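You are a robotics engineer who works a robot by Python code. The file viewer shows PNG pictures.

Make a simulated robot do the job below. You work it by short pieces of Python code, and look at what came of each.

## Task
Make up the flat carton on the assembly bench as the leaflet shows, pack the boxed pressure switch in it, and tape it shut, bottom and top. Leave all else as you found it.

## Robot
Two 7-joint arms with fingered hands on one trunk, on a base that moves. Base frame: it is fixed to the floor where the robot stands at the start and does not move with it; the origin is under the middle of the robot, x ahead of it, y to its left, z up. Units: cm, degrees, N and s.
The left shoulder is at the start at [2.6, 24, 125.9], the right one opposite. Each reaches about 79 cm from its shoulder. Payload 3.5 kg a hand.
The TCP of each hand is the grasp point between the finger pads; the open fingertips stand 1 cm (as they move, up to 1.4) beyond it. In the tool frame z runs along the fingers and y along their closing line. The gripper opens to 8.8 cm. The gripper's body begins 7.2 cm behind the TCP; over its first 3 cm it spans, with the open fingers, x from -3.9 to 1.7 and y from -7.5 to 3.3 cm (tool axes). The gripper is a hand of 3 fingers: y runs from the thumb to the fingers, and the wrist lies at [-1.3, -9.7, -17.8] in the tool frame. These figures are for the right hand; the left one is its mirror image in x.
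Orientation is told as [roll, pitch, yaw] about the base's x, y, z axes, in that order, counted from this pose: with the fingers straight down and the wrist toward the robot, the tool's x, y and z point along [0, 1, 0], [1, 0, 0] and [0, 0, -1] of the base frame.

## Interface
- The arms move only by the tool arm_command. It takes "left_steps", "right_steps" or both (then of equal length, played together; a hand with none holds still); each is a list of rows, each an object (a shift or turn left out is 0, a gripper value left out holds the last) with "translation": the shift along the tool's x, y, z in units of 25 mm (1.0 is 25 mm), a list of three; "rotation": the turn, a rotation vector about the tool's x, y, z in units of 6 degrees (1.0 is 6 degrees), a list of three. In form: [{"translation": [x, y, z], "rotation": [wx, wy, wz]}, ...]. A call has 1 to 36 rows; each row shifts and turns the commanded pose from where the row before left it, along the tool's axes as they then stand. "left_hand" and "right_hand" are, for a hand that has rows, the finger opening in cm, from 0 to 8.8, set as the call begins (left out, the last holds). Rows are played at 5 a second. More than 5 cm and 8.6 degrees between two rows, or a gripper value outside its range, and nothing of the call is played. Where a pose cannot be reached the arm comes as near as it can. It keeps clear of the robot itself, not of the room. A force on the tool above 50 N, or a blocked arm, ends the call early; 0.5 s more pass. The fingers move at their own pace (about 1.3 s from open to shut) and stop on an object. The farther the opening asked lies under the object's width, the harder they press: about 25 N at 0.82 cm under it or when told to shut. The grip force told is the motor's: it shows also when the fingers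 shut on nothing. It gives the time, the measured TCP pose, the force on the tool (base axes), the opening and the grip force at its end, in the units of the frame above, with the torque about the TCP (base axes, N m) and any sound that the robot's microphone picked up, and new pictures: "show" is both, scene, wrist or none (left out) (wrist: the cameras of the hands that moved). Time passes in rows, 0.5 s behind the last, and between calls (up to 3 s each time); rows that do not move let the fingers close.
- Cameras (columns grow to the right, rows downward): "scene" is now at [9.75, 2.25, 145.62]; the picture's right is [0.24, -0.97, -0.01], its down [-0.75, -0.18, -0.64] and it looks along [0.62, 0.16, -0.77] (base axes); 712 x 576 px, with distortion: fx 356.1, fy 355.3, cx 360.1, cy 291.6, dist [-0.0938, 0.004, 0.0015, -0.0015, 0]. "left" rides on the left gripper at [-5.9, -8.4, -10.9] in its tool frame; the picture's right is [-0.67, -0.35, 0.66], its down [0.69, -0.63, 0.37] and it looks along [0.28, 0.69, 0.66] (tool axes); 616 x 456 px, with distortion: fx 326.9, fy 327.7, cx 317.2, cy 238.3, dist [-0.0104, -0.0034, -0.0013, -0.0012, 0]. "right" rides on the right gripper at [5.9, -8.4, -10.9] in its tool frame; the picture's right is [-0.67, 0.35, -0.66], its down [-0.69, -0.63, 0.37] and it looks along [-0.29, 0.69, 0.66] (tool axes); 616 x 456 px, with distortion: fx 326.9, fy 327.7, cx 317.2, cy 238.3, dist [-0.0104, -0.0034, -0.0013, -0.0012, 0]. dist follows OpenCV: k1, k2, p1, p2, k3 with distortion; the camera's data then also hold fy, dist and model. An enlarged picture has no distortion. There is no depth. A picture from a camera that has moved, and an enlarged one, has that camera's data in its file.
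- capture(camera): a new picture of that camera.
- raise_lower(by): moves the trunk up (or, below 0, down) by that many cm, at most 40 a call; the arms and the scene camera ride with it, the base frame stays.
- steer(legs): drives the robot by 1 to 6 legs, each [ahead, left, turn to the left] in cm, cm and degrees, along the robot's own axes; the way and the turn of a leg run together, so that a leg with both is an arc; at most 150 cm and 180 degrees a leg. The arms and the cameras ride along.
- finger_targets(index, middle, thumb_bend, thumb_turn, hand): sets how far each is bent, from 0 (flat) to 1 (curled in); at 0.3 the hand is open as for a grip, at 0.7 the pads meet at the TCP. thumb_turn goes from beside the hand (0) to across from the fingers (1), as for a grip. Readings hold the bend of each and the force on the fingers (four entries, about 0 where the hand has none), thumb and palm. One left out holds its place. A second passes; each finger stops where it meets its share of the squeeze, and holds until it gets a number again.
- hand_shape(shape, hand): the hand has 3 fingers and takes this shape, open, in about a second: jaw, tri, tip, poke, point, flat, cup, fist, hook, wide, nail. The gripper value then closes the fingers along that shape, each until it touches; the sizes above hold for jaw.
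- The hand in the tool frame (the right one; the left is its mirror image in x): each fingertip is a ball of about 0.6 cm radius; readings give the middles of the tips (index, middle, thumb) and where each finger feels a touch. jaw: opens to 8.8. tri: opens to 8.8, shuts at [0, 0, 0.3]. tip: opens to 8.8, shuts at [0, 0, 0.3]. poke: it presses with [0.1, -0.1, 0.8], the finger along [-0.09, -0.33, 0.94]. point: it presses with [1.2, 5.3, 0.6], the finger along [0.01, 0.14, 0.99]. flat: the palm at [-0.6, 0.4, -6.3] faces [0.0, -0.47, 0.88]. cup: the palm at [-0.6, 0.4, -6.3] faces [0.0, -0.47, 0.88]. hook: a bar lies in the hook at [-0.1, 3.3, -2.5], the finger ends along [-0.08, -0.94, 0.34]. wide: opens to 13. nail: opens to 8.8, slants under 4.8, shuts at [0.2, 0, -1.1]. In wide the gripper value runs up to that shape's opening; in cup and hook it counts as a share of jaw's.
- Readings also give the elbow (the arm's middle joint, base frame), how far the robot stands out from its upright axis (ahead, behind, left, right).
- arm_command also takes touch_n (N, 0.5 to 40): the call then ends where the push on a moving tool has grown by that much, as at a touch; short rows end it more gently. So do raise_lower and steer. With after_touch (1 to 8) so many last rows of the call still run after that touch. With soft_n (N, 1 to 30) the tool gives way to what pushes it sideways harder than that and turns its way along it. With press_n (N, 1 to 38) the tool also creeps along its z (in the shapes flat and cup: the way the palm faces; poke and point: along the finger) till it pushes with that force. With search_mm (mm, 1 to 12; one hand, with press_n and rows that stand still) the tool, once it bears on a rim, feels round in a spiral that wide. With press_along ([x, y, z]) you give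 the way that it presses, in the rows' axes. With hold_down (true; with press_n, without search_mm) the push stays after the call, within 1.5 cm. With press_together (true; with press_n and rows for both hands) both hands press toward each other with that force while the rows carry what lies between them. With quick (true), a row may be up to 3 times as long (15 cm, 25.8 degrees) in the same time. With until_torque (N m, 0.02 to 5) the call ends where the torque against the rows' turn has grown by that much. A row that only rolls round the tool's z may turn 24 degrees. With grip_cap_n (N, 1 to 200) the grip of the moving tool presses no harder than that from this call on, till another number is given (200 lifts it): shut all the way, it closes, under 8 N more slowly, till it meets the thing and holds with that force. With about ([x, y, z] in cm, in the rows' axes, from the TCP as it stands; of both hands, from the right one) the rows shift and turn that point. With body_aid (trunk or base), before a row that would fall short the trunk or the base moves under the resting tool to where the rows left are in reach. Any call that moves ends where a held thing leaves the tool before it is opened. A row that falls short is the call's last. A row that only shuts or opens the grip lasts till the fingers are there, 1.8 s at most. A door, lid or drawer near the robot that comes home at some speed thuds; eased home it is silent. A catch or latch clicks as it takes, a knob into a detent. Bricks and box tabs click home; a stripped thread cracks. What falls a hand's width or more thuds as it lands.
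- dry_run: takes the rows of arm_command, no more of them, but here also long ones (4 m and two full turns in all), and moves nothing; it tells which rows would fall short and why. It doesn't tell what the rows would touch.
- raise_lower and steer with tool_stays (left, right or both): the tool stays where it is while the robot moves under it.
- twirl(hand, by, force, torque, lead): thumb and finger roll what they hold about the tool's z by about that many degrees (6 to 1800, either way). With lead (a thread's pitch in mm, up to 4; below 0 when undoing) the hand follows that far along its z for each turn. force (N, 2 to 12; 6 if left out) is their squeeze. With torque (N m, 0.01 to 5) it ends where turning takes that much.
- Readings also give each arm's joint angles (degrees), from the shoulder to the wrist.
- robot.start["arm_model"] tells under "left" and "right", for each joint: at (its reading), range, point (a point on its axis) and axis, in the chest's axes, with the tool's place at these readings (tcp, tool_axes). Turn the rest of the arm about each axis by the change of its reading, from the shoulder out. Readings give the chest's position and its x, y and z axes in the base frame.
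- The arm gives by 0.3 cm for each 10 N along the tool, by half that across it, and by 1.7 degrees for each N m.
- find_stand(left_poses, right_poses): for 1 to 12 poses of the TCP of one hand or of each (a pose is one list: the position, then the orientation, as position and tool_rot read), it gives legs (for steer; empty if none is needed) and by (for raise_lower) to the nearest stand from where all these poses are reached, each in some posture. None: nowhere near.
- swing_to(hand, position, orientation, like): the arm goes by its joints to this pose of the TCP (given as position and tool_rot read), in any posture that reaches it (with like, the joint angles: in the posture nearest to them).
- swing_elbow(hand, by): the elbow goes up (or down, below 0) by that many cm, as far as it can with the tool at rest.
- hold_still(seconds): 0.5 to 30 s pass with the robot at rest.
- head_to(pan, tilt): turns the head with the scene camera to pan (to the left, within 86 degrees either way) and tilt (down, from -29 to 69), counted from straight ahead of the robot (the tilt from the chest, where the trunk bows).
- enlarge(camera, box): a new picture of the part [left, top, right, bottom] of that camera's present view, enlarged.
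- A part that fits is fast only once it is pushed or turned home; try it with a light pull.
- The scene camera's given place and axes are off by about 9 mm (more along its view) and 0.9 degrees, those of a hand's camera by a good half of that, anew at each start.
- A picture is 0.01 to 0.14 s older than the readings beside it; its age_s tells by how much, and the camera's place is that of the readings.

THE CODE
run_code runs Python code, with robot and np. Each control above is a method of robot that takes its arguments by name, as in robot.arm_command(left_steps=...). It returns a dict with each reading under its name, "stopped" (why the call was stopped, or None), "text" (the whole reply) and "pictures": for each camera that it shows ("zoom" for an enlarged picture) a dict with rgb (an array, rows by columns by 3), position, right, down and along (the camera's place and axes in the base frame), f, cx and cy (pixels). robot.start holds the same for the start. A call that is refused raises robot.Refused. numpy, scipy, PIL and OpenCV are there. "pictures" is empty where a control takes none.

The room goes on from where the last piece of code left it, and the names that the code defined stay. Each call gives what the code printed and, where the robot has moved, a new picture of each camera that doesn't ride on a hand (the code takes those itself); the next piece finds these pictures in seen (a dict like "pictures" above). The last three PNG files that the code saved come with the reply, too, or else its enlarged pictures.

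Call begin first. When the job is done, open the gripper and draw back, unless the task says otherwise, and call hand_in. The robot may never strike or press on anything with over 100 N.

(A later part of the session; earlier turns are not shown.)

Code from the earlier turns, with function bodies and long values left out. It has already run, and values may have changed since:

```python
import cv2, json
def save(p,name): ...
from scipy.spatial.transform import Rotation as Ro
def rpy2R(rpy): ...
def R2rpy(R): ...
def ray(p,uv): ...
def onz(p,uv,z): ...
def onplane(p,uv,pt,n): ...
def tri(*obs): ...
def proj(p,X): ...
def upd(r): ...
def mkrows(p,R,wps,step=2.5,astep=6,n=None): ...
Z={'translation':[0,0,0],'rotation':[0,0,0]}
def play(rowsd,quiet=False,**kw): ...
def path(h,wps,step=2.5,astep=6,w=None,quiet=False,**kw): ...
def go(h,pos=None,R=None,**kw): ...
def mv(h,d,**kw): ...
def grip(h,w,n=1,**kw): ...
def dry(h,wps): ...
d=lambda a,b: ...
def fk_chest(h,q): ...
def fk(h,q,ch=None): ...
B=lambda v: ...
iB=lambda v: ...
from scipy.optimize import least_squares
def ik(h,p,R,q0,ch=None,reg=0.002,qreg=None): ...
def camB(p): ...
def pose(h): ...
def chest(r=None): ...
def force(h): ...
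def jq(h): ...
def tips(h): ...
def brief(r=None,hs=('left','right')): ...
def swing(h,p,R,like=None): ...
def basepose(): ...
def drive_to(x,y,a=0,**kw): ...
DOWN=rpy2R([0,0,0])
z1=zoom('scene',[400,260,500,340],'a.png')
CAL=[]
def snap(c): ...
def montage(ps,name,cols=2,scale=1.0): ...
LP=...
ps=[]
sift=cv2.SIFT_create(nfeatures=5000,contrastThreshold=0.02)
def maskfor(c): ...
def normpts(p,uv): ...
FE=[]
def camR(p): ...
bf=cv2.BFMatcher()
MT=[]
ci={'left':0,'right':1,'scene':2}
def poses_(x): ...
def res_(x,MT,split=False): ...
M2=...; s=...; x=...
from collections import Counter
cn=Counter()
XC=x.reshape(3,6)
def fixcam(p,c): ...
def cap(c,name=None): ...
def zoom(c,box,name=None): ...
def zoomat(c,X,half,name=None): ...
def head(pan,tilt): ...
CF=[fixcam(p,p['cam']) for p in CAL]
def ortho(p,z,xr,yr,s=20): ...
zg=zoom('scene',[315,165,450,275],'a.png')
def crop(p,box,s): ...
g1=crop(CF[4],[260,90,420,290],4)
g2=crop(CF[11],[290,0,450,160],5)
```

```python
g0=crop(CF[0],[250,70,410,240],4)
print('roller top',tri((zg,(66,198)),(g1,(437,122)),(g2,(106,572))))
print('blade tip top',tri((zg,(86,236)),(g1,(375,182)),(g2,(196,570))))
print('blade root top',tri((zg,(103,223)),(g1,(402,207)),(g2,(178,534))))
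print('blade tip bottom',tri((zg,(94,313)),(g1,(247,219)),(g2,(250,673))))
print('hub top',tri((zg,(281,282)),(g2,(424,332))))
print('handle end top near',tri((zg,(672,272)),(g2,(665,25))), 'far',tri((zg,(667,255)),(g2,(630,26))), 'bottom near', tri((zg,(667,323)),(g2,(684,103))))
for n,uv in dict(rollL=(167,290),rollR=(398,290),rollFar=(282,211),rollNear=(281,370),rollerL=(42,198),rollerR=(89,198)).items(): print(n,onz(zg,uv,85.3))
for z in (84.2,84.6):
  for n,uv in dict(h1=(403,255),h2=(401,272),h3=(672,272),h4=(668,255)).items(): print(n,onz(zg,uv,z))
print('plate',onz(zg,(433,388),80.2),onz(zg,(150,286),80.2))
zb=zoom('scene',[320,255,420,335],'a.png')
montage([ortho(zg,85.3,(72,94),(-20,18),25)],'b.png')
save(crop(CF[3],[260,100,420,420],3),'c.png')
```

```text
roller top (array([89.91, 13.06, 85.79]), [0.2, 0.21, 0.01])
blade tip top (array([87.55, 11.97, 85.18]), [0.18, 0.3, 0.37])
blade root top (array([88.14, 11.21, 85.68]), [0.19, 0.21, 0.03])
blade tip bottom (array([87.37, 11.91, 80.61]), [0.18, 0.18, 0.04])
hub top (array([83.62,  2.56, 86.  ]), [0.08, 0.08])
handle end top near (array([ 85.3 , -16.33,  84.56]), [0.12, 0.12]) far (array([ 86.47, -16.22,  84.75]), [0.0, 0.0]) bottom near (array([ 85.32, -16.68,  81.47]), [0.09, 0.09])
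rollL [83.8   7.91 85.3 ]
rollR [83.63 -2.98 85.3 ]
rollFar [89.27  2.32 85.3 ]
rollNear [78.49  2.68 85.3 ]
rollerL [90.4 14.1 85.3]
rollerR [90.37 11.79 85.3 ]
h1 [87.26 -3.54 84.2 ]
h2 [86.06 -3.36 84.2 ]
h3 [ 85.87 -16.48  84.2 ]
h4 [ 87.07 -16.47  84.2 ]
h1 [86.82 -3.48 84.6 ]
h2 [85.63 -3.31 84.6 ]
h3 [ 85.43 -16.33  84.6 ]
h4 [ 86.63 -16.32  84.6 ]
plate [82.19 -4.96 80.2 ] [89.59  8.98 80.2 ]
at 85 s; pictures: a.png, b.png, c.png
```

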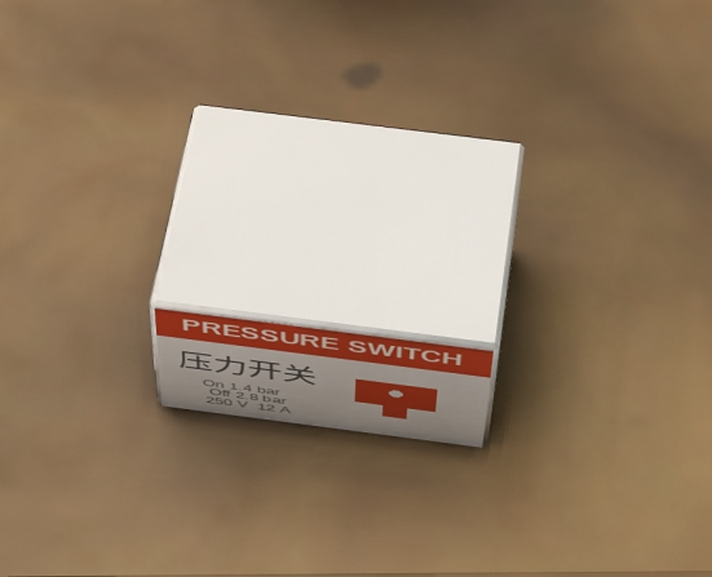

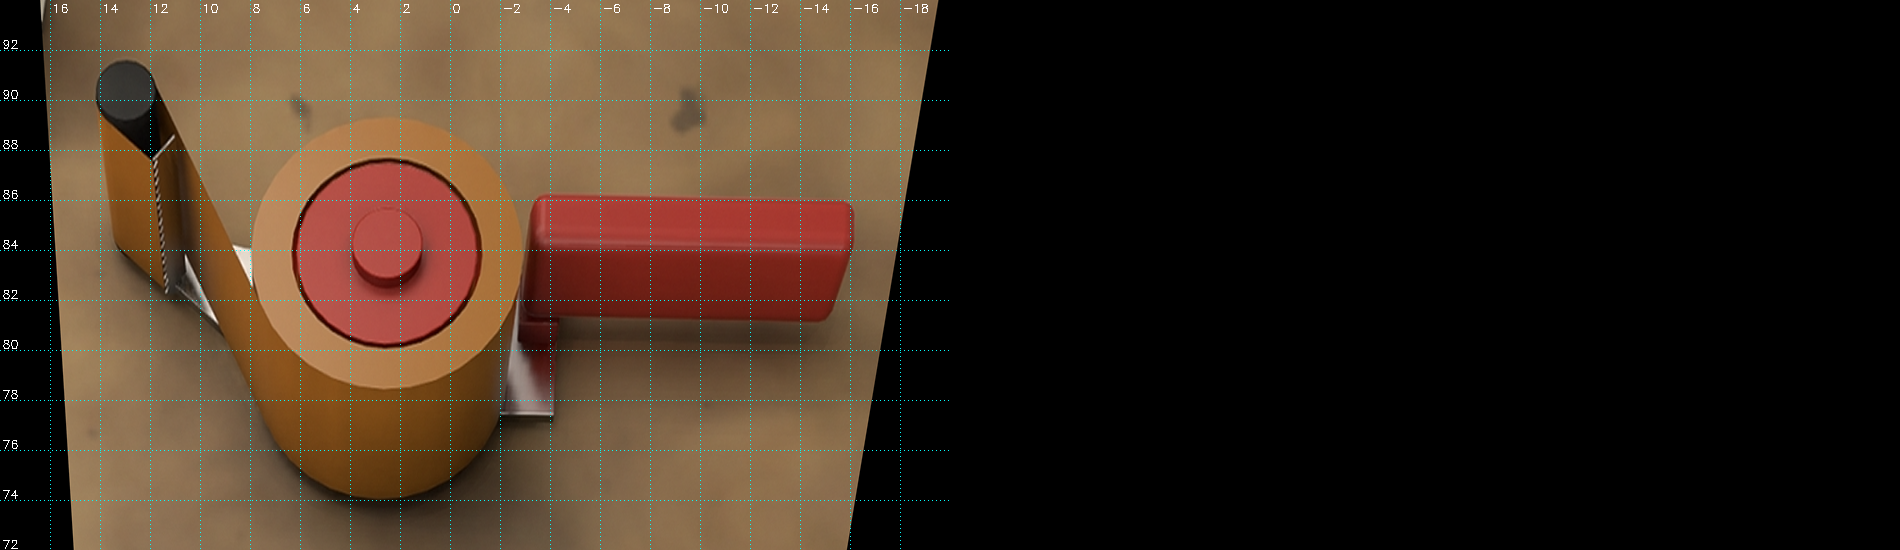

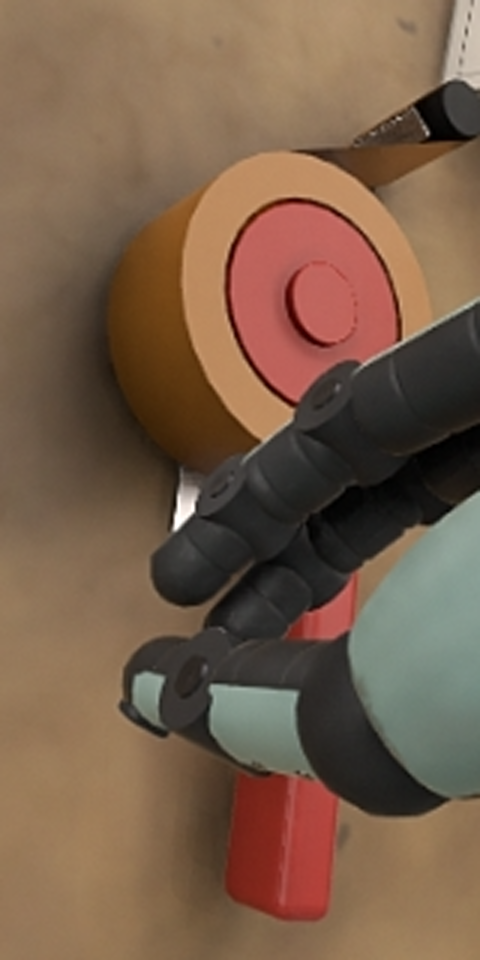

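```python
b1=onz(zb,(162,406),80); b2=onz(zb,(486,446),80); print(b1,b2,np.linalg.norm(b1-b2))
dn=np.cross(b2-b1,[0,0,1]); t1=onplane(zb,(151,298),b1,dn); t2=onplane(zb,(497,343),b1,dn); print(t1,t2)
zt=(t1[2]+t2[2])/2
BX=np.array([onz(zb,uv,zt) for uv in [(196,105),(523,144),(497,343),(151,298)]]); print(BX,BX.mean(0),[np.linalg.norm(BX[i]-BX[i-1]) for i in range(4)])
print('yaw',np.degrees(np.arctan2(*(BX[0]-BX[1]+BX[3]-BX[2])[[0,1]])))
Sx=cap('scene'); zc=zoom('scene',[80,205,320,360],'a.png')
montage([ortho(zc,80.8,(50,88),(14,68),20)],'b.png',cols=1)
print('edge',onz(Sx,(86,337),80),onz(Sx,(627,332),80),onz(Sx,(350,336),80),onz(Sx,(541,156),80))
save(crop(CF[13],[280,0,616,300],3),'c.png')
```

```text
[60.78  8.62 80.  ] [59.21 -1.12 80.  ] 9.86581676352503
[60.79  8.71 85.73] [59.22 -1.07 85.55]
[[67.92  7.46 85.64]
 [66.28 -2.29 85.64]
 [59.16 -1.06 85.64]
 [60.85  8.71 85.64]] [63.55  3.2  85.64] [np.float64(7.175200625026411), np.float64(9.89527138802747), np.float64(7.219443702761593), np.float64(9.91856214092815)]
yaw 9.680797405012092
edge [54.85 64.42 80.  ] [ 54.28 -53.73  80.  ] [54.79  7.07 80.  ] [119.85 -55.3   80.  ]
at 85 s; pictures: a.png, b.png, c.png
```

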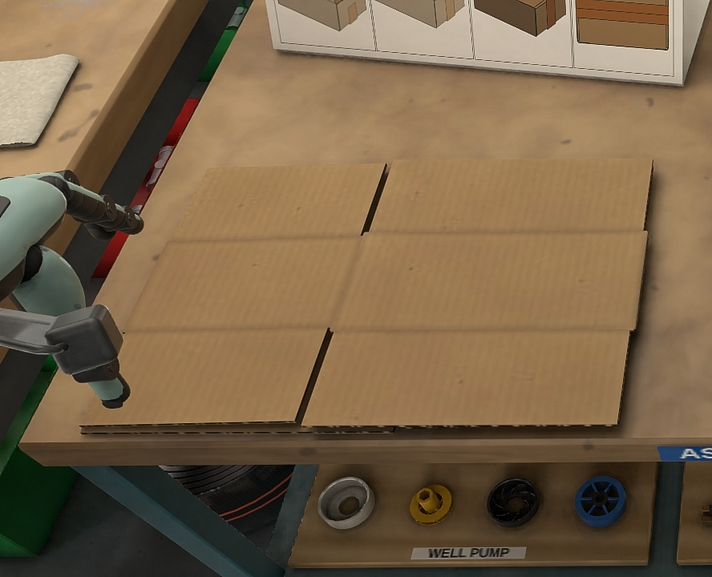

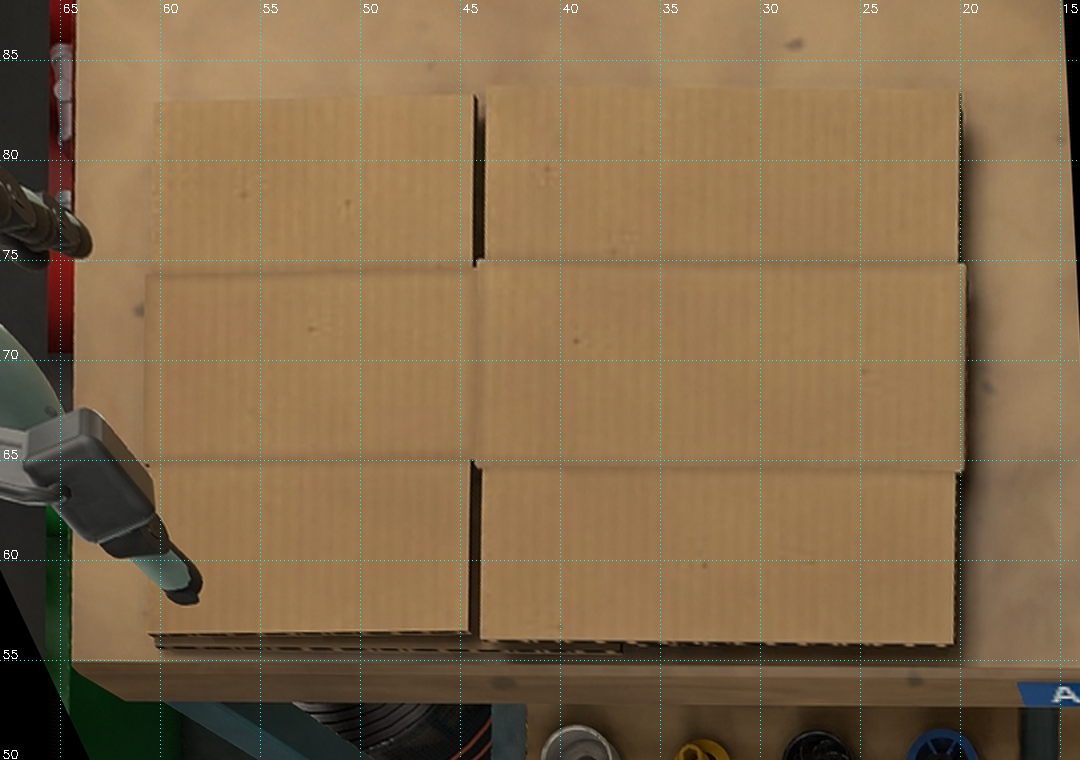

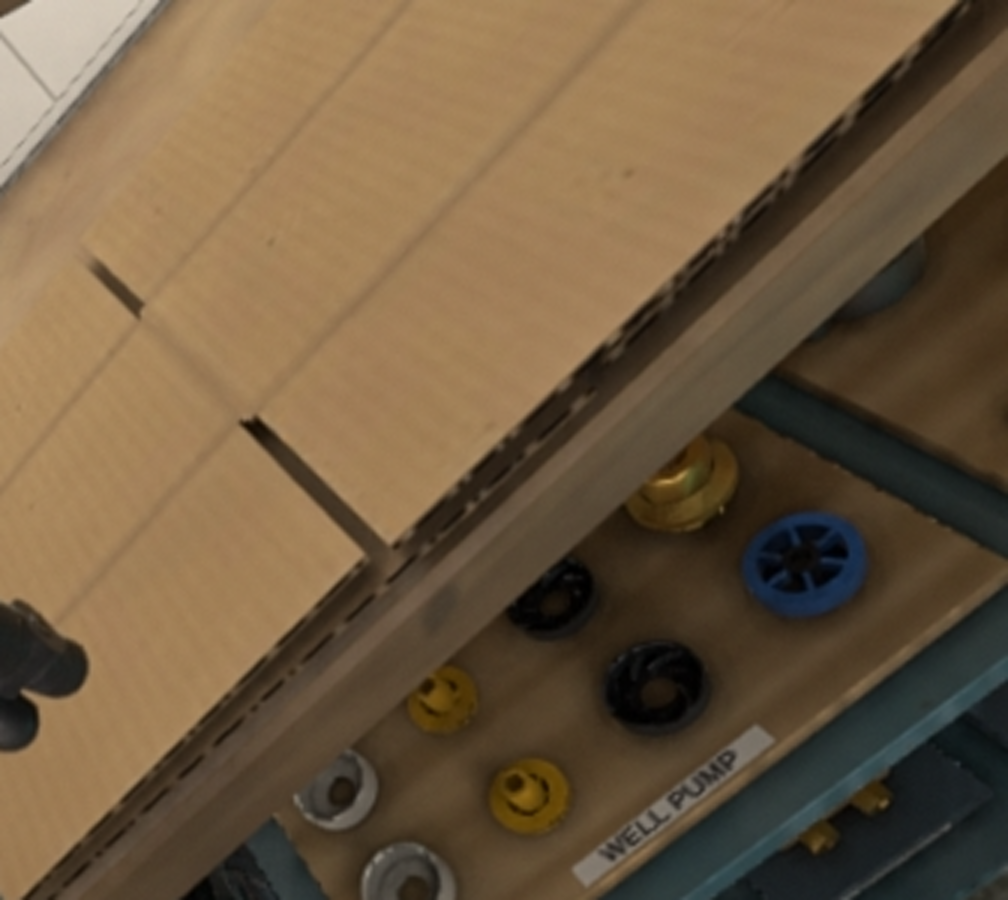

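```python
Rbx=rpy2R([0,0,-9.7])
path('right',[([58,0,97],Rbx),([63.55,3.2,89],Rbx)],w=8.8)
cap('right','a.png')
z=zoomat('scene',[63.5,3.2,86],50,'b.png')
print(tips('right'))
```

```text
t=88.8 stopped=None
 right: p=[63.57  3.27 89.26] rpy=[ 0.1  0.  -9.7] F=[0.  0.  0.5] M=[-0.05  0.02  0.01] w=8.22 g=0.1 ff=[0.1, 0.0, 0.0, 0.1, 0.0, 0.1] j=[ 47  10 -47  76  36 -97  95] elb=[ 36. -19. 106.]
[[68.26  2.9  88.96]
 [68.36  1.58 88.98]
 [58.62  4.1  89.18]]
at 89 s; pictures: scene, a.png, b.png
```

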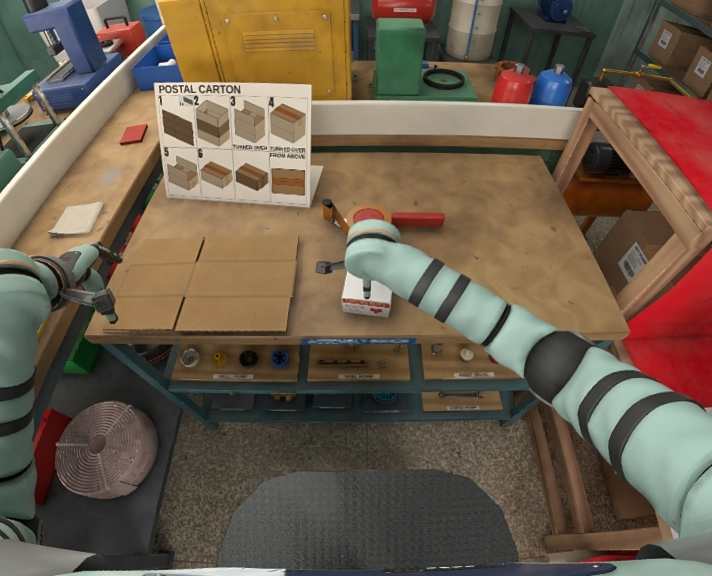

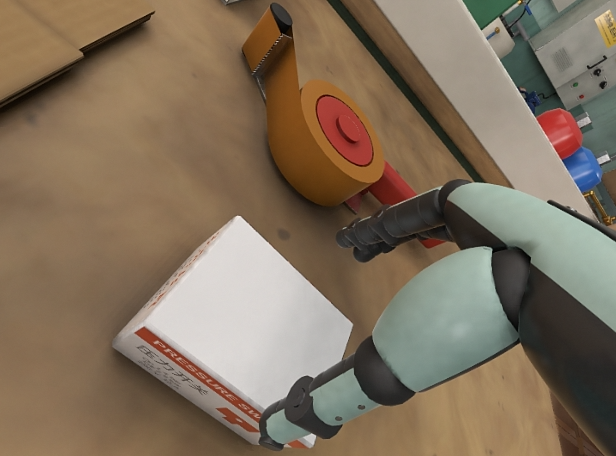

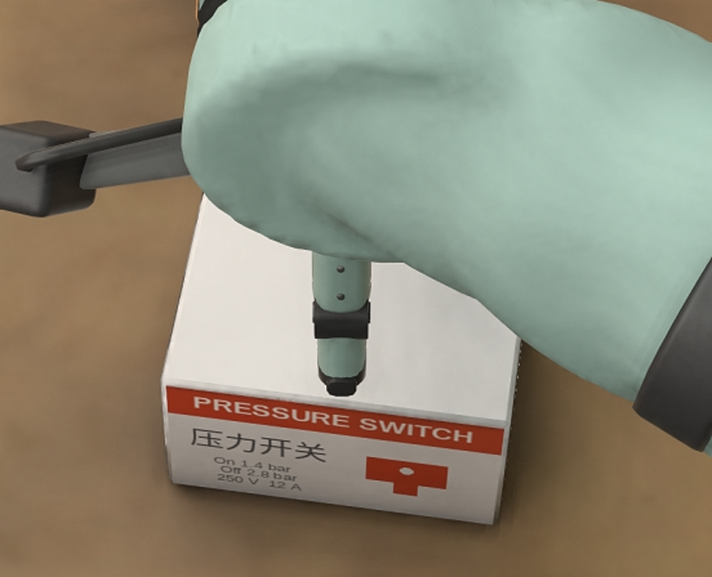

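```python
print(proj(z,tips('right')))
r=go('right',[63.55,3.2,83.8],Rbx,step=1,touch_n=5)
r=grip('right',6.6,n=4)
cap('right','a.png')
r=mv('right',[0,0,4],step=1)
upd(robot.hold_still(seconds=1.5)); brief(hs=('right',))
```

```text
[[360.26 100.46]
 [405.1   97.  ]
 [326.89 367.32]]
t=91.5 stopped=None
 right: p=[63.65  3.04 83.74] rpy=[ 0.1 -0.1 -9.7] F=[ 3.  -0.9  4.4] M=[ 0.01 -0.06  0.  ] w=8.22 g=0.0 ff=[4.3, 0.0, 0.0, 0.0, 1.4, 0.0] j=[ 46   8 -51  67  30 -85  94] elb=[ 35. -18. 105.]
t=92.4 stopped=None
 right: p=[63.55  3.15 83.87] rpy=[ 0.1 -0.1 -9.7] F=[ 1.6 -0.8  5.8] M=[ 0.01 -0.05 -0.11] w=7.65 g=25.0 ff=[30.8, 2.5, 0.1, 0.0, 32.2, 0.0] j=[ 46   8 -51  67  30 -85  94] elb=[ 35. -18. 105.]
t=93.6 stopped=None
 right: p=[63.77  2.89 87.59] rpy=[ 0.1  0.  -9.7] F=[ 0.2  0.3 -3.6] M=[-0.01 -0.01  0.  ] w=7.78 g=25.1 ff=[27.4, 2.6, 0.1, 0.0, 30.3, 0.0] j=[ 47  10 -49  74  34 -94  95] elb=[ 36. -19. 106.]
t=95.1 stopped=None
 right: p=[63.75  2.91 87.57] rpy=[ 0.1  0.  -9.7] F=[-0.6  0.1 -2.5] M=[-0.03 -0.01 -0.04] w=7.76 g=24.8 ff=[27.0, 2.1, 0.1, 0.0, 29.6, 0.1] j=[ 47  10 -49  74  34 -94  95] elb=[ 36. -19. 106.]
at 95 s; pictures: scene, a.png
```

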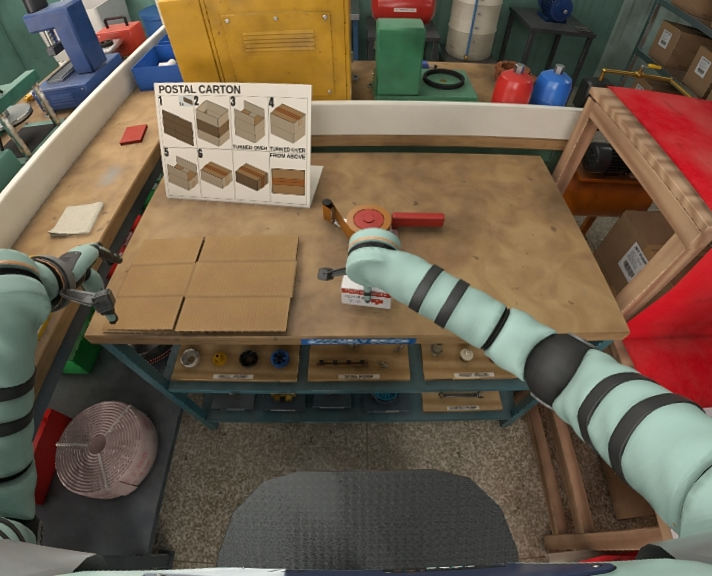

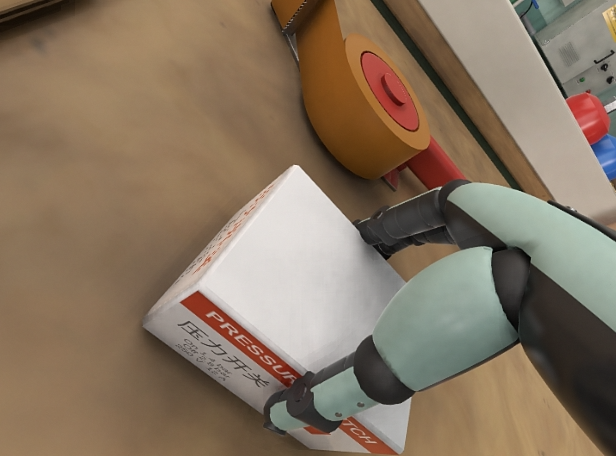

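```python
r=path('right',[([64,-12,89],None),([66,-42,87],rpy2R([0,0,-15]))],step=2)
r=mv('right',[0,0,-4.5],step=0.4,touch_n=3)
r=grip('right',8.8,n=4)
r=mv('right',[0,0,10],step=1.5)
zb=zoomat('scene',[66,-42,83],50,'a.png')
```

```text
t=101.0 stopped=None
 right: p=[ 65.82 -41.86  87.42] rpy=[ -0.2  -0.2 -15.1] F=[ 0.4  0.5 -3.5] M=[-0.03  0.03 -0.02] w=7.76 g=24.6 ff=[24.4, 2.5, 0.0, 0.0, 27.0, 0.1] j=[ 33  55 -34  67  59 -53  45] elb=[ 28. -41. 112.]
t=103.7 stopped=stopped in row 11 (right hand): the force on the tool changed by as much as was asked; the commanded pose now lies on the row's line, as far along as the tool got
 right: p=[ 65.91 -41.81  83.97] rpy=[ -0.1  -0.2 -15. ] F=[ 0.6  1.2 -2.6] M=[ 0.01  0.08 -0.03] w=7.63 g=25.1 ff=[19.6, 5.2, 0.1, 0.0, 25.3, 0.0] j=[ 33  51 -35  61  57 -48  42] elb=[ 29. -40. 111.]
  > stopped in row 11 (right hand): the force on the tool changed by as much as was asked; the commanded pose now lies on the row's line, as far along as the tool got
t=109.4 stopped=None
 right: p=[ 65.85 -41.91  84.05] rpy=[ -0.1  -0.3 -15. ] F=[ 0.5 -0.   0. ] M=[0.   0.01 0.  ] w=7.96 g=0.0 ff=[0.1, 0.0, 0.1, 0.0, 0.0, 0.0] j=[ 33  51 -35  61  57 -48  42] elb=[ 28. -40. 111.]
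t=111.5 stopped=None
 right: p=[ 65.73 -41.82  93.94] rpy=[ -0.2  -0.3 -15. ] F=[ 0.7  0.1 -0.2] M=[ 0.04 -0.01  0.  ] w=8.72 g=0.2 ff=[0.1, 0.0, 0.1, 0.0, 0.0, 0.1] j=[ 34  61 -31  76  65 -63  50] elb=[ 27. -43. 115.]
at 111 s; pictures: scene, a.png
```

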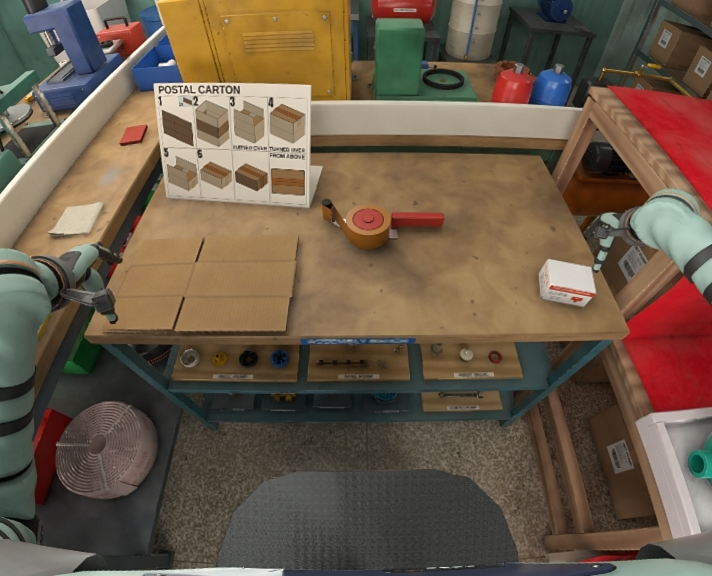

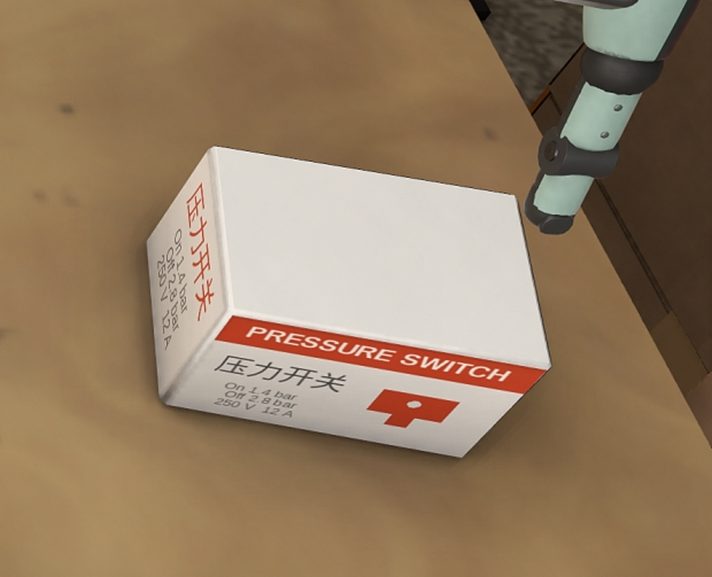

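```python
go('right',[50,-22,100],DOWN,quiet=True)
Rl=rpy2R([0,0,-30])
path('left',[([62,40,95],Rl),([69.5,38,84],Rl)],w=7)
r=mv('left',[0,0,-3.5],step=0.25,touch_n=2); print(tips('left'))
cap('left','a.png')
```

```text
t=117.8 stopped=None
 left: p=[69.63 37.89 83.95] rpy=[ -0.1   0.1 -30.1] F=[-0.6 -0.1 -0.1] M=[0.02 0.02 0.01] w=6.88 g=0.0 ff=[0.1, 0.0, 0.0, 0.0, 0.1, 0.0] j=[ 38  27  -2  49  70 -68 -25] elb=[ 34.  40. 106.]
t=120.0 stopped=stopped in row 9 (left hand): the force on the tool changed by as much as was asked; the commanded pose now lies on the row's line, as far along as the tool got
 left: p=[69.61 37.87 82.31] rpy=[ -0.1   0.1 -30.1] F=[ 0.6  0.7 -0.1] M=[-0.02  0.    0.02] w=6.91 g=0.0 ff=[0.0, 0.1, 0.0, 0.1, 0.0, 0.0] j=[ 39  26  -2  44  69 -64 -29] elb=[ 34.  39. 106.]
  > stopped in row 9 (left hand): the force on the tool changed by as much as was asked; the commanded pose now lies on the row's line, as far along as the tool got
[[72.85 35.41 82.03]
 [73.54 36.61 82.04]
 [66.04 40.01 82.15]]
at 120 s; pictures: scene, a.png
```

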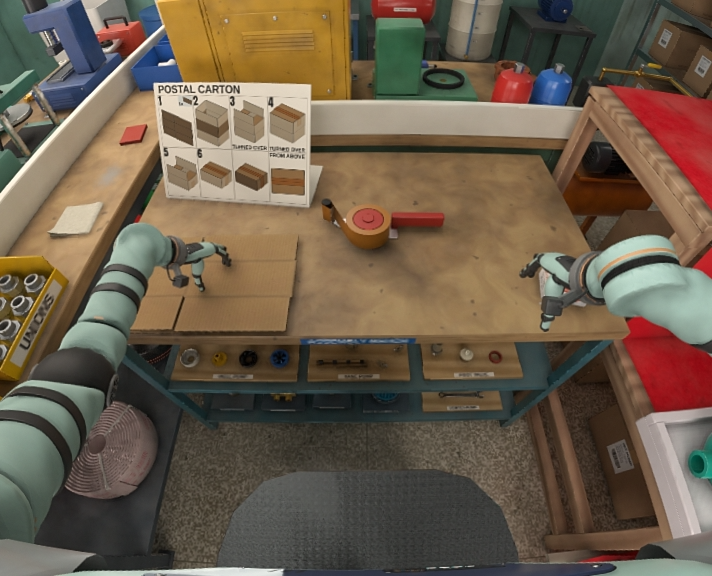

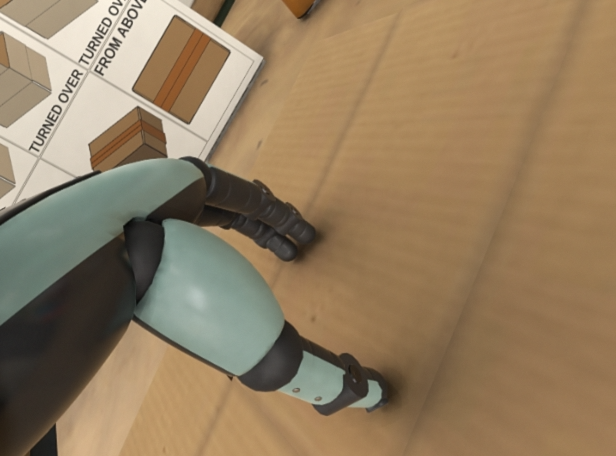

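```python
r=mv('left',[-8,-5,0],step=0.8,press_n=3); print(tips('left'))
cap('left','a.png')
```

```text
t=122.8 stopped=None
 left: p=[61.5  32.93 82.16] rpy=[  0.2   0.  -30. ] F=[-0.2  0.1  1.1] M=[ 0.02 -0.01 -0.01] w=6.91 g=0.1 ff=[0.1, 0.9, 0.0, 0.0, 0.1, 0.0] j=[ 20  25  -5  79  62 -71  -8] elb=[ 25.  40. 101.]
[[64.74 30.47 81.89]
 [65.59 31.74 81.76]
 [57.93 35.06 81.99]]
at 123 s; pictures: scene, a.png
```

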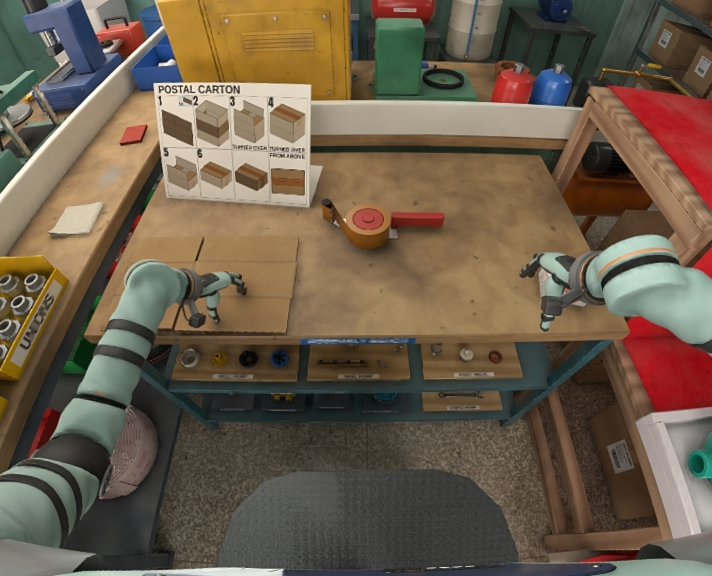

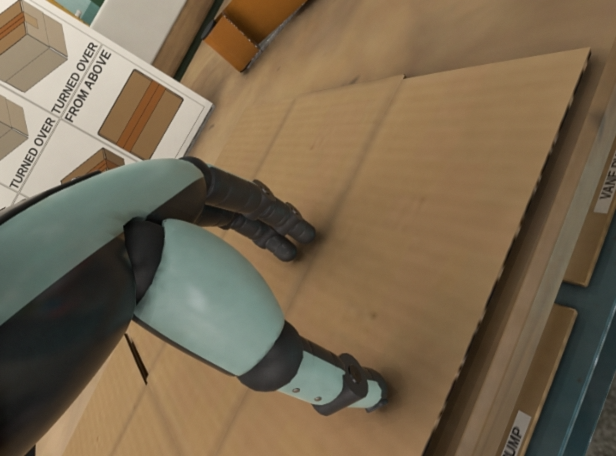

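```python
path('left',[([61.5,33,84],None),([69.5,38,83],None),([69.5,38,82.1],None)],quiet=True)
r=play({'left':[Z]*10},press_n=6,hold_down=True); print(tips('left'))
r=mv('left',[-3,-2,0],step=0.4,press_n=6,hold_down=True); print(tips('left'))
cap('left','a.png')
```

```text
t=126.6 stopped=None
 left: p=[69.46 37.98 82.29] rpy=[  0.1  -0.6 -30. ] F=[-0.9  1.5  5.8] M=[-0.09 -0.22  0.04] w=6.95 g=0.1 ff=[0.0, 6.1, 0.1, 0.0, 0.2, 0.0] j=[ 39  27  -3  44  70 -63 -30] elb=[ 34.  40. 106.]
[[72.7  35.51 82.06]
 [73.47 36.74 82.05]
 [65.88 40.11 82.08]]
t=129.0 stopped=None
 left: p=[66.57 36.01 82.25] rpy=[  0.3  -0.1 -29.9] F=[1.6 1.2 5.7] M=[ 0.04 -0.06  0.02] w=6.8 g=0.0 ff=[0.0, 3.0, 0.0, 0.1, 2.3, 0.0] j=[ 30  26  -4  60  67 -67 -19] elb=[ 30.  40. 103.]
[[69.82 33.56 81.98]
 [70.53 34.85 81.96]
 [62.99 38.14 82.07]]
at 129 s; pictures: scene, a.png
```

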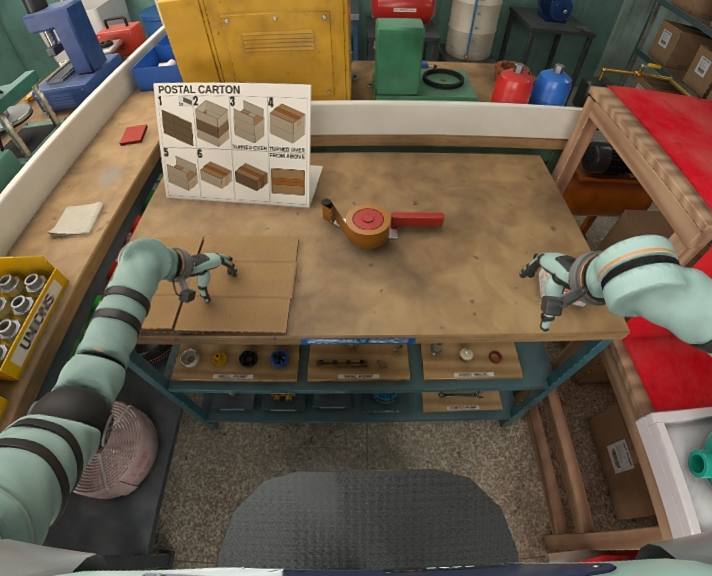

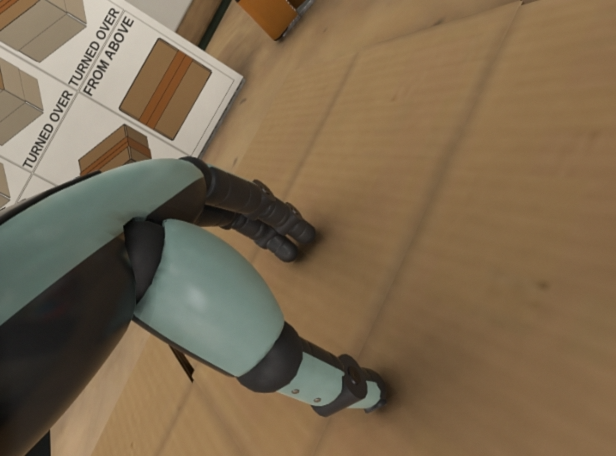

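```python
mv('left',[0,0,5],quiet=True)
r=upd(robot.hand_shape(shape='flat',hand='left')); print(r['left_fingertips'],r['left_bend'],r['left_gripper_width'])
go('left',[61,40,84],DOWN); print(tips('left'))
cap('left','a.png'); zoomat('scene',[65,40,85],70,'b.png');
```

```text
[[-0.99, 7.86, -1.77], [0.92, 8.5, -1.28], [-3.97, 4.4, -3.82]] [0.01, 0.03, 0.72, 0.22] 0.0
t=132.5 stopped=None
 left: p=[60.76 39.97 83.87] rpy=[-0.2 -0.3  0.3] F=[ 0.6  0.2 -0.3] M=[-0.01 -0.03  0.04] w=0.0 g=0.1 ff=[0.1, 0.0, 0.0, 0.1, 0.1, 0.0] j=[ 15  26   1  87  44 -73  24] elb=[ 22.  42. 100.]
[[68.61 39.07 85.79]
 [69.68 40.92 85.53]
 [65.61 36.68 87.89]]
at 133 s; pictures: scene, a.png, b.png
```

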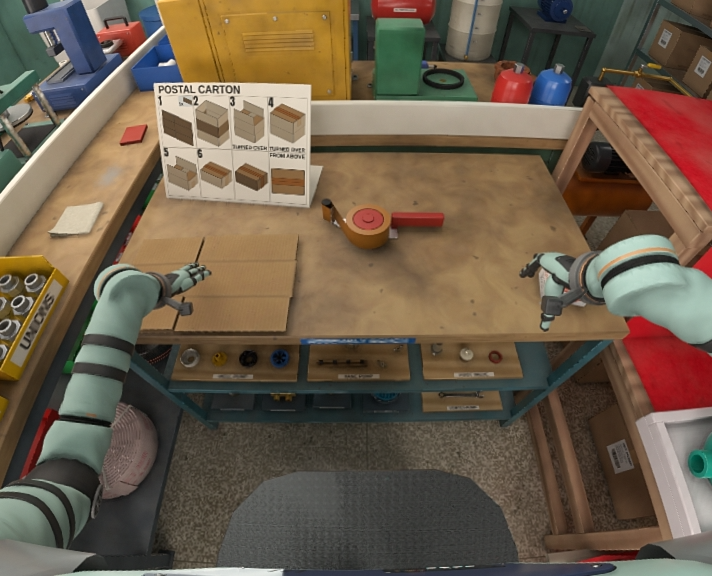

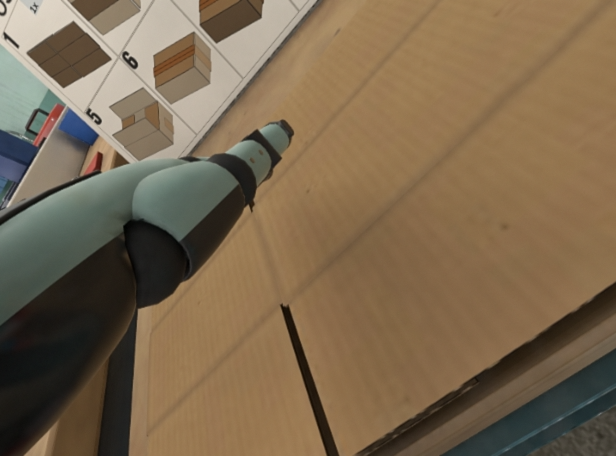

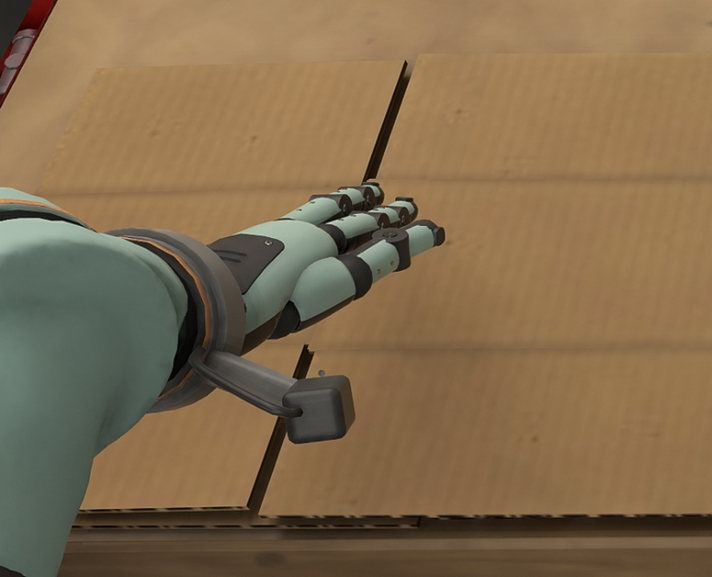

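```python
r=mv('left',[0,0,-4.5],step=0.3,touch_n=2.5); print(tips('left'))
r=play({'left':[Z]*8},press_n=5,press_along=[0,0,1],hold_down=True); print(tips('left'))
r=mv('left',[-3,-1,0],step=0.4,press_n=5,press_along=[0,0,1],hold_down=True); print(tips('left'))
zoomat('scene',[65,40,85],90,'b.png');
```

```text
t=136.2 stopped=stopped in row 15 (left hand): the force on the tool changed by as much as was asked; the commanded pose now lies on the row's line, as far along as the tool got
 left: p=[60.8  39.96 79.87] rpy=[-0.1 -0.5  0.1] F=[0.4 0.3 1.9] M=[-0.   -0.11  0.01] w=0.0 g=0.0 ff=[0.0, 1.5, 0.0, 0.0, 0.0, 0.1] j=[ 14  24  -1  79  40 -63  19] elb=[ 22.  41. 100.]
  > stopped in row 15 (left hand): the force on the tool changed by as much as was asked; the commanded pose now lies on the row's line, as far along as the tool got
[[68.94 38.96 82.03]
 [69.8  40.83 81.83]
 [65.63 36.65 83.9 ]]
t=138.3 stopped=None
 left: p=[60.93 39.9  79.83] rpy=[-0.  -1.3  0.3] F=[0.4 0.8 6.2] M=[ 0.05 -0.51  0.  ] w=0.0 g=0.1 ff=[0.0, 5.6, 0.1, 0.0, 0.0, 0.1] j=[ 14  24  -1  79  40 -62  19] elb=[ 22.  41. 100.]
[[69.04 38.93 82.1 ]
 [69.94 40.87 81.72]
 [65.71 36.6  83.92]]
t=140.3 stopped=None
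 left: p=[57.82 39.02 79.89] rpy=[ 0.  -1.3  0.2] F=[2.8 1.2 5.1] M=[ 0.05 -0.42  0.03] w=0.0 g=0.0 ff=[0.1, 5.2, 0.0, 0.1, 0.0, 0.0] j=[  9  24  -1  88  39 -64  22] elb=[19. 41. 99.]
[[65.86 37.94 82.18]
 [66.65 40.04 81.66]
 [62.6  35.7  83.98]]
at 140 s; pictures: scene, b.png
```

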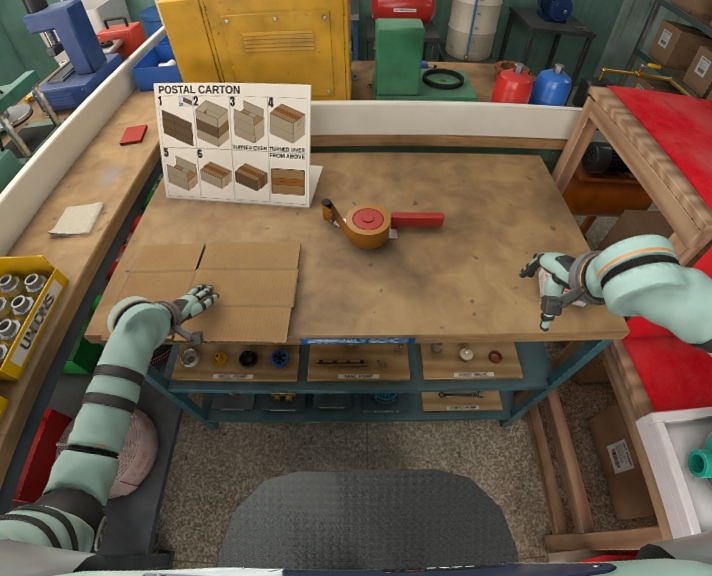

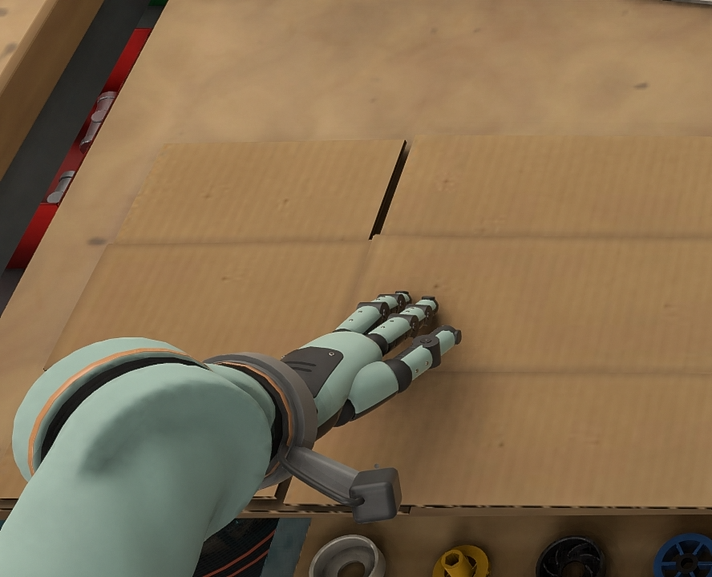

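```python
p,R=pose('left')
r=path('left',[(p+[-4,-2,0],None),(p+[-4,-14,0],None)],step=0.6,press_n=5,press_along=[0,0,1],hold_down=True); print(tips('left'))
```

```text
t=146.4 stopped=None
 left: p=[53.67 25.07 79.75] rpy=[ 0.1 -1.   0.6] F=[-0.7  2.8  5.8] M=[ 0.04 -0.46  0.22] w=0.0 g=0.1 ff=[0.0, 4.9, 0.1, 0.1, 0.1, 0.0] j=[  3   7 -10 100  19 -73  35] elb=[15. 33. 96.]
[[61.73 24.05 82.  ]
 [62.62 26.21 81.61]
 [58.49 21.79 83.81]]
at 146 s; pictures: scene
```

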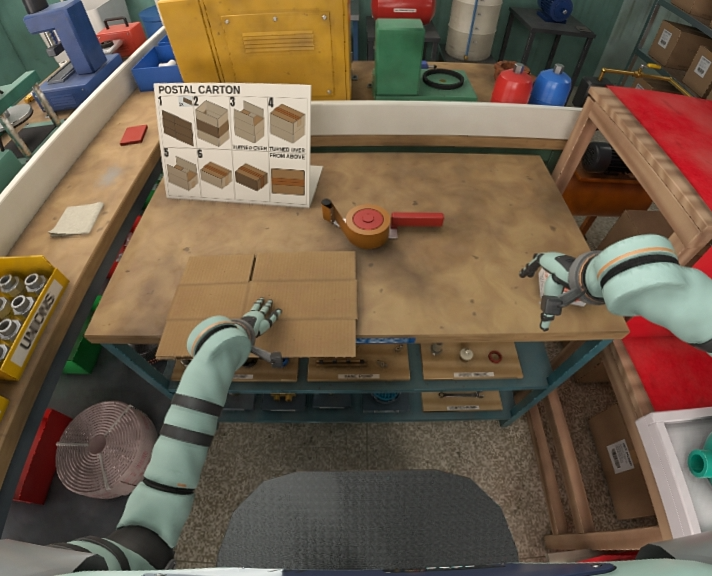

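```python
p,R=pose('left')
r=path('left',[(p+[-2.2,-1,0],None),(p+[-2.2,-12,0],None)],step=0.6,press_n=5,press_along=[0,0,1],hold_down=True); print(tips('left'))
mv('left',[0,0,6],quiet=True)
go('left',[50,40,100],DOWN,quiet=True)
Sx=cap('scene'); zc=zoom('scene',[200,230,430,400],'a.png')
montage([ortho(zc,81,(42,80),(-12,40),20)],'b.png',cols=1)
```

```text
t=151.6 stopped=None
 left: p=[51.35 13.19 79.84] rpy=[ 0.2 -1.   0.4] F=[1.  2.3 4.6] M=[ 0.04 -0.39  0.22] w=0.0 g=0.0 ff=[0.0, 4.5, 0.0, 0.1, 0.1, 0.1] j=[  1  -7 -20  98   0 -75  44] elb=[14. 25. 96.]
[[59.41 12.14 82.09]
 [60.21 14.16 81.58]
 [56.16  9.88 83.89]]
at 156 s; pictures: scene, a.png, b.png
```

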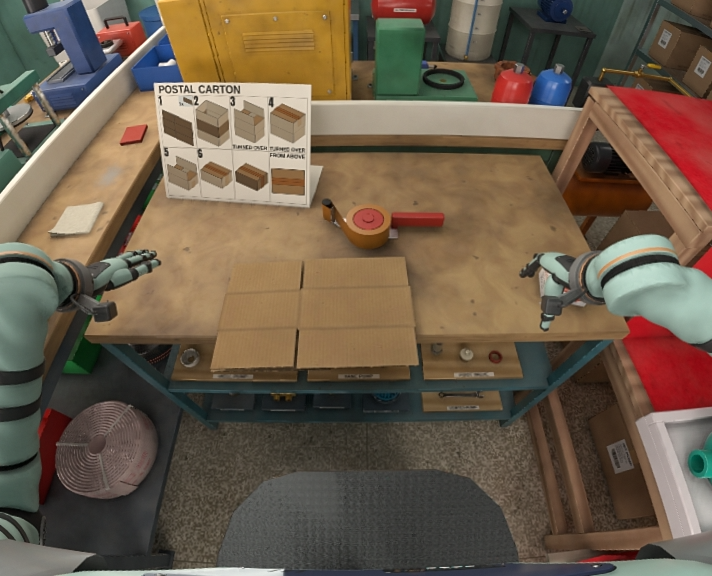

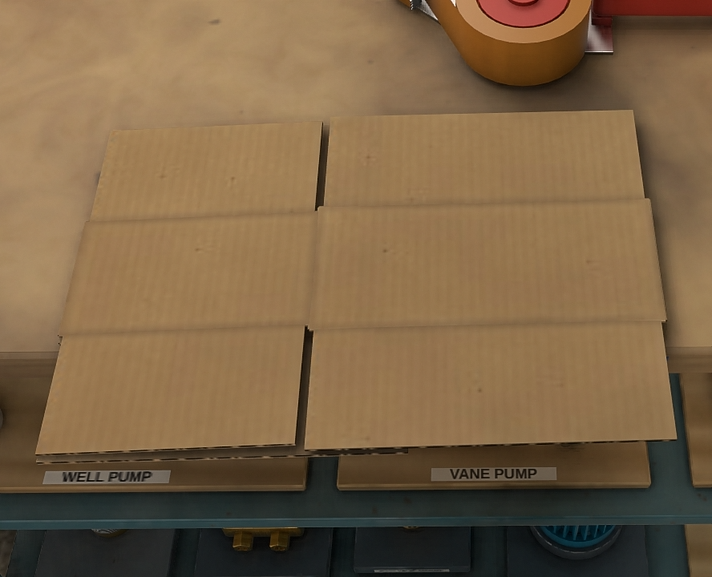

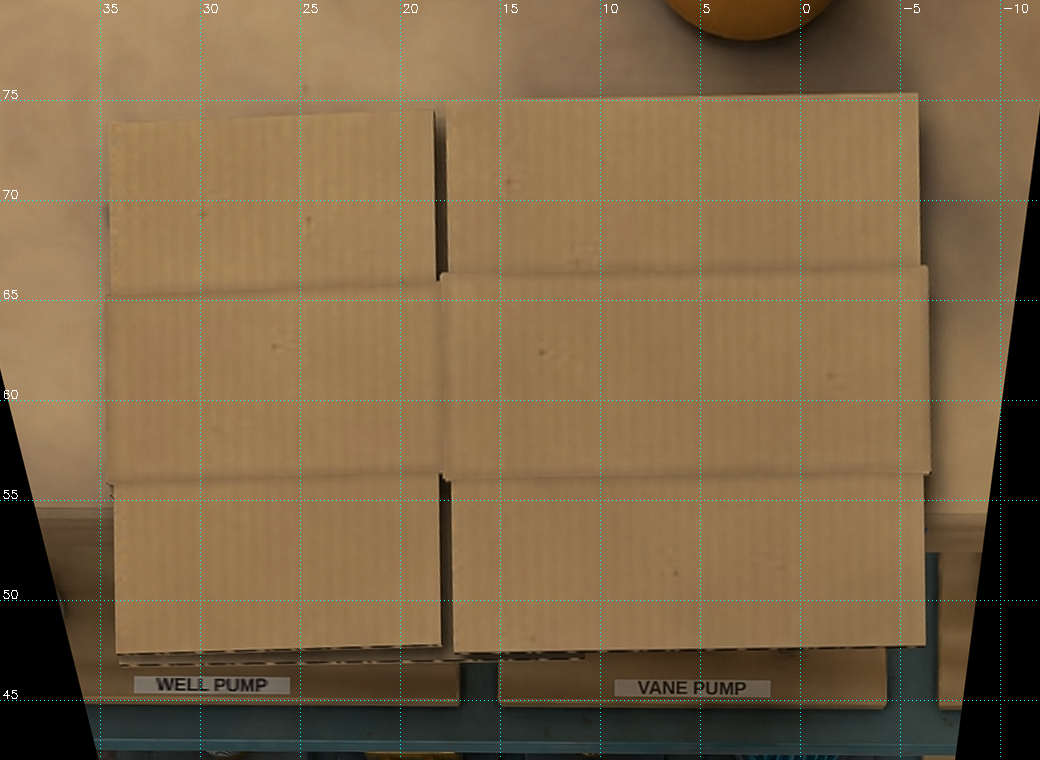

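```python
upd(robot.hand_shape(shape='jaw',hand='left'))
pl,Rl=pose('left'); pr,Rr=pose('right')
play({'left':mkrows(pl,Rl,[([52,27,102],DOWN,8)]),'right':mkrows(pr,Rr,[([52,-17,102],DOWN,8)])},quiet=True)
r=drive_to(3,13,0)
r=upd(robot.raise_lower(by=-12)); brief(); print(chest(), r['trunk travel left (down, up)'], r['stands out'])
c,C=chest(); print(np.degrees(np.arcsin(C[0,2])))
```

```text
base (array([ 3.46, 12.62]), -0.5) None
t=163.4 stopped=None
 left: p=[45.41 34.77 90.02] rpy=[-0.1  0.2  0. ] F=[0.2 0.6 0.2] M=[ 0.02  0.03 -0.01] w=8.09 g=0.0 ff=[0.0, 0.1, 0.0, 0.0, 0.1, 0.0] j=[  28   52  -20  139   75 -121   96] elb=[22. 58. 96.]
 right: p=[45.11 -9.44 90.07] rpy=[ 0.2  0.  -0.1] F=[ 0.3 -0.2 -1.1] M=[-0.01  0.   -0.03] w=8.72 g=0.0 ff=[0.1, 0.0, 0.1, 0.0, 0.1, 0.0] j=[  43   70  -40  139   72 -102  104] elb=[ 24. -37. 105.]
(array([  5.16,  12.54, 113.73]), array([[ 0.99,  0.01,  0.15],
       [-0.01,  1.  , -0.  ],
       [-0.15,  0.  ,  0.99]])) [-21.4, 24.0] [48.5, 26.1, 53.3, 56.1]
8.89893620598451
at 163 s; pictures: scene
```

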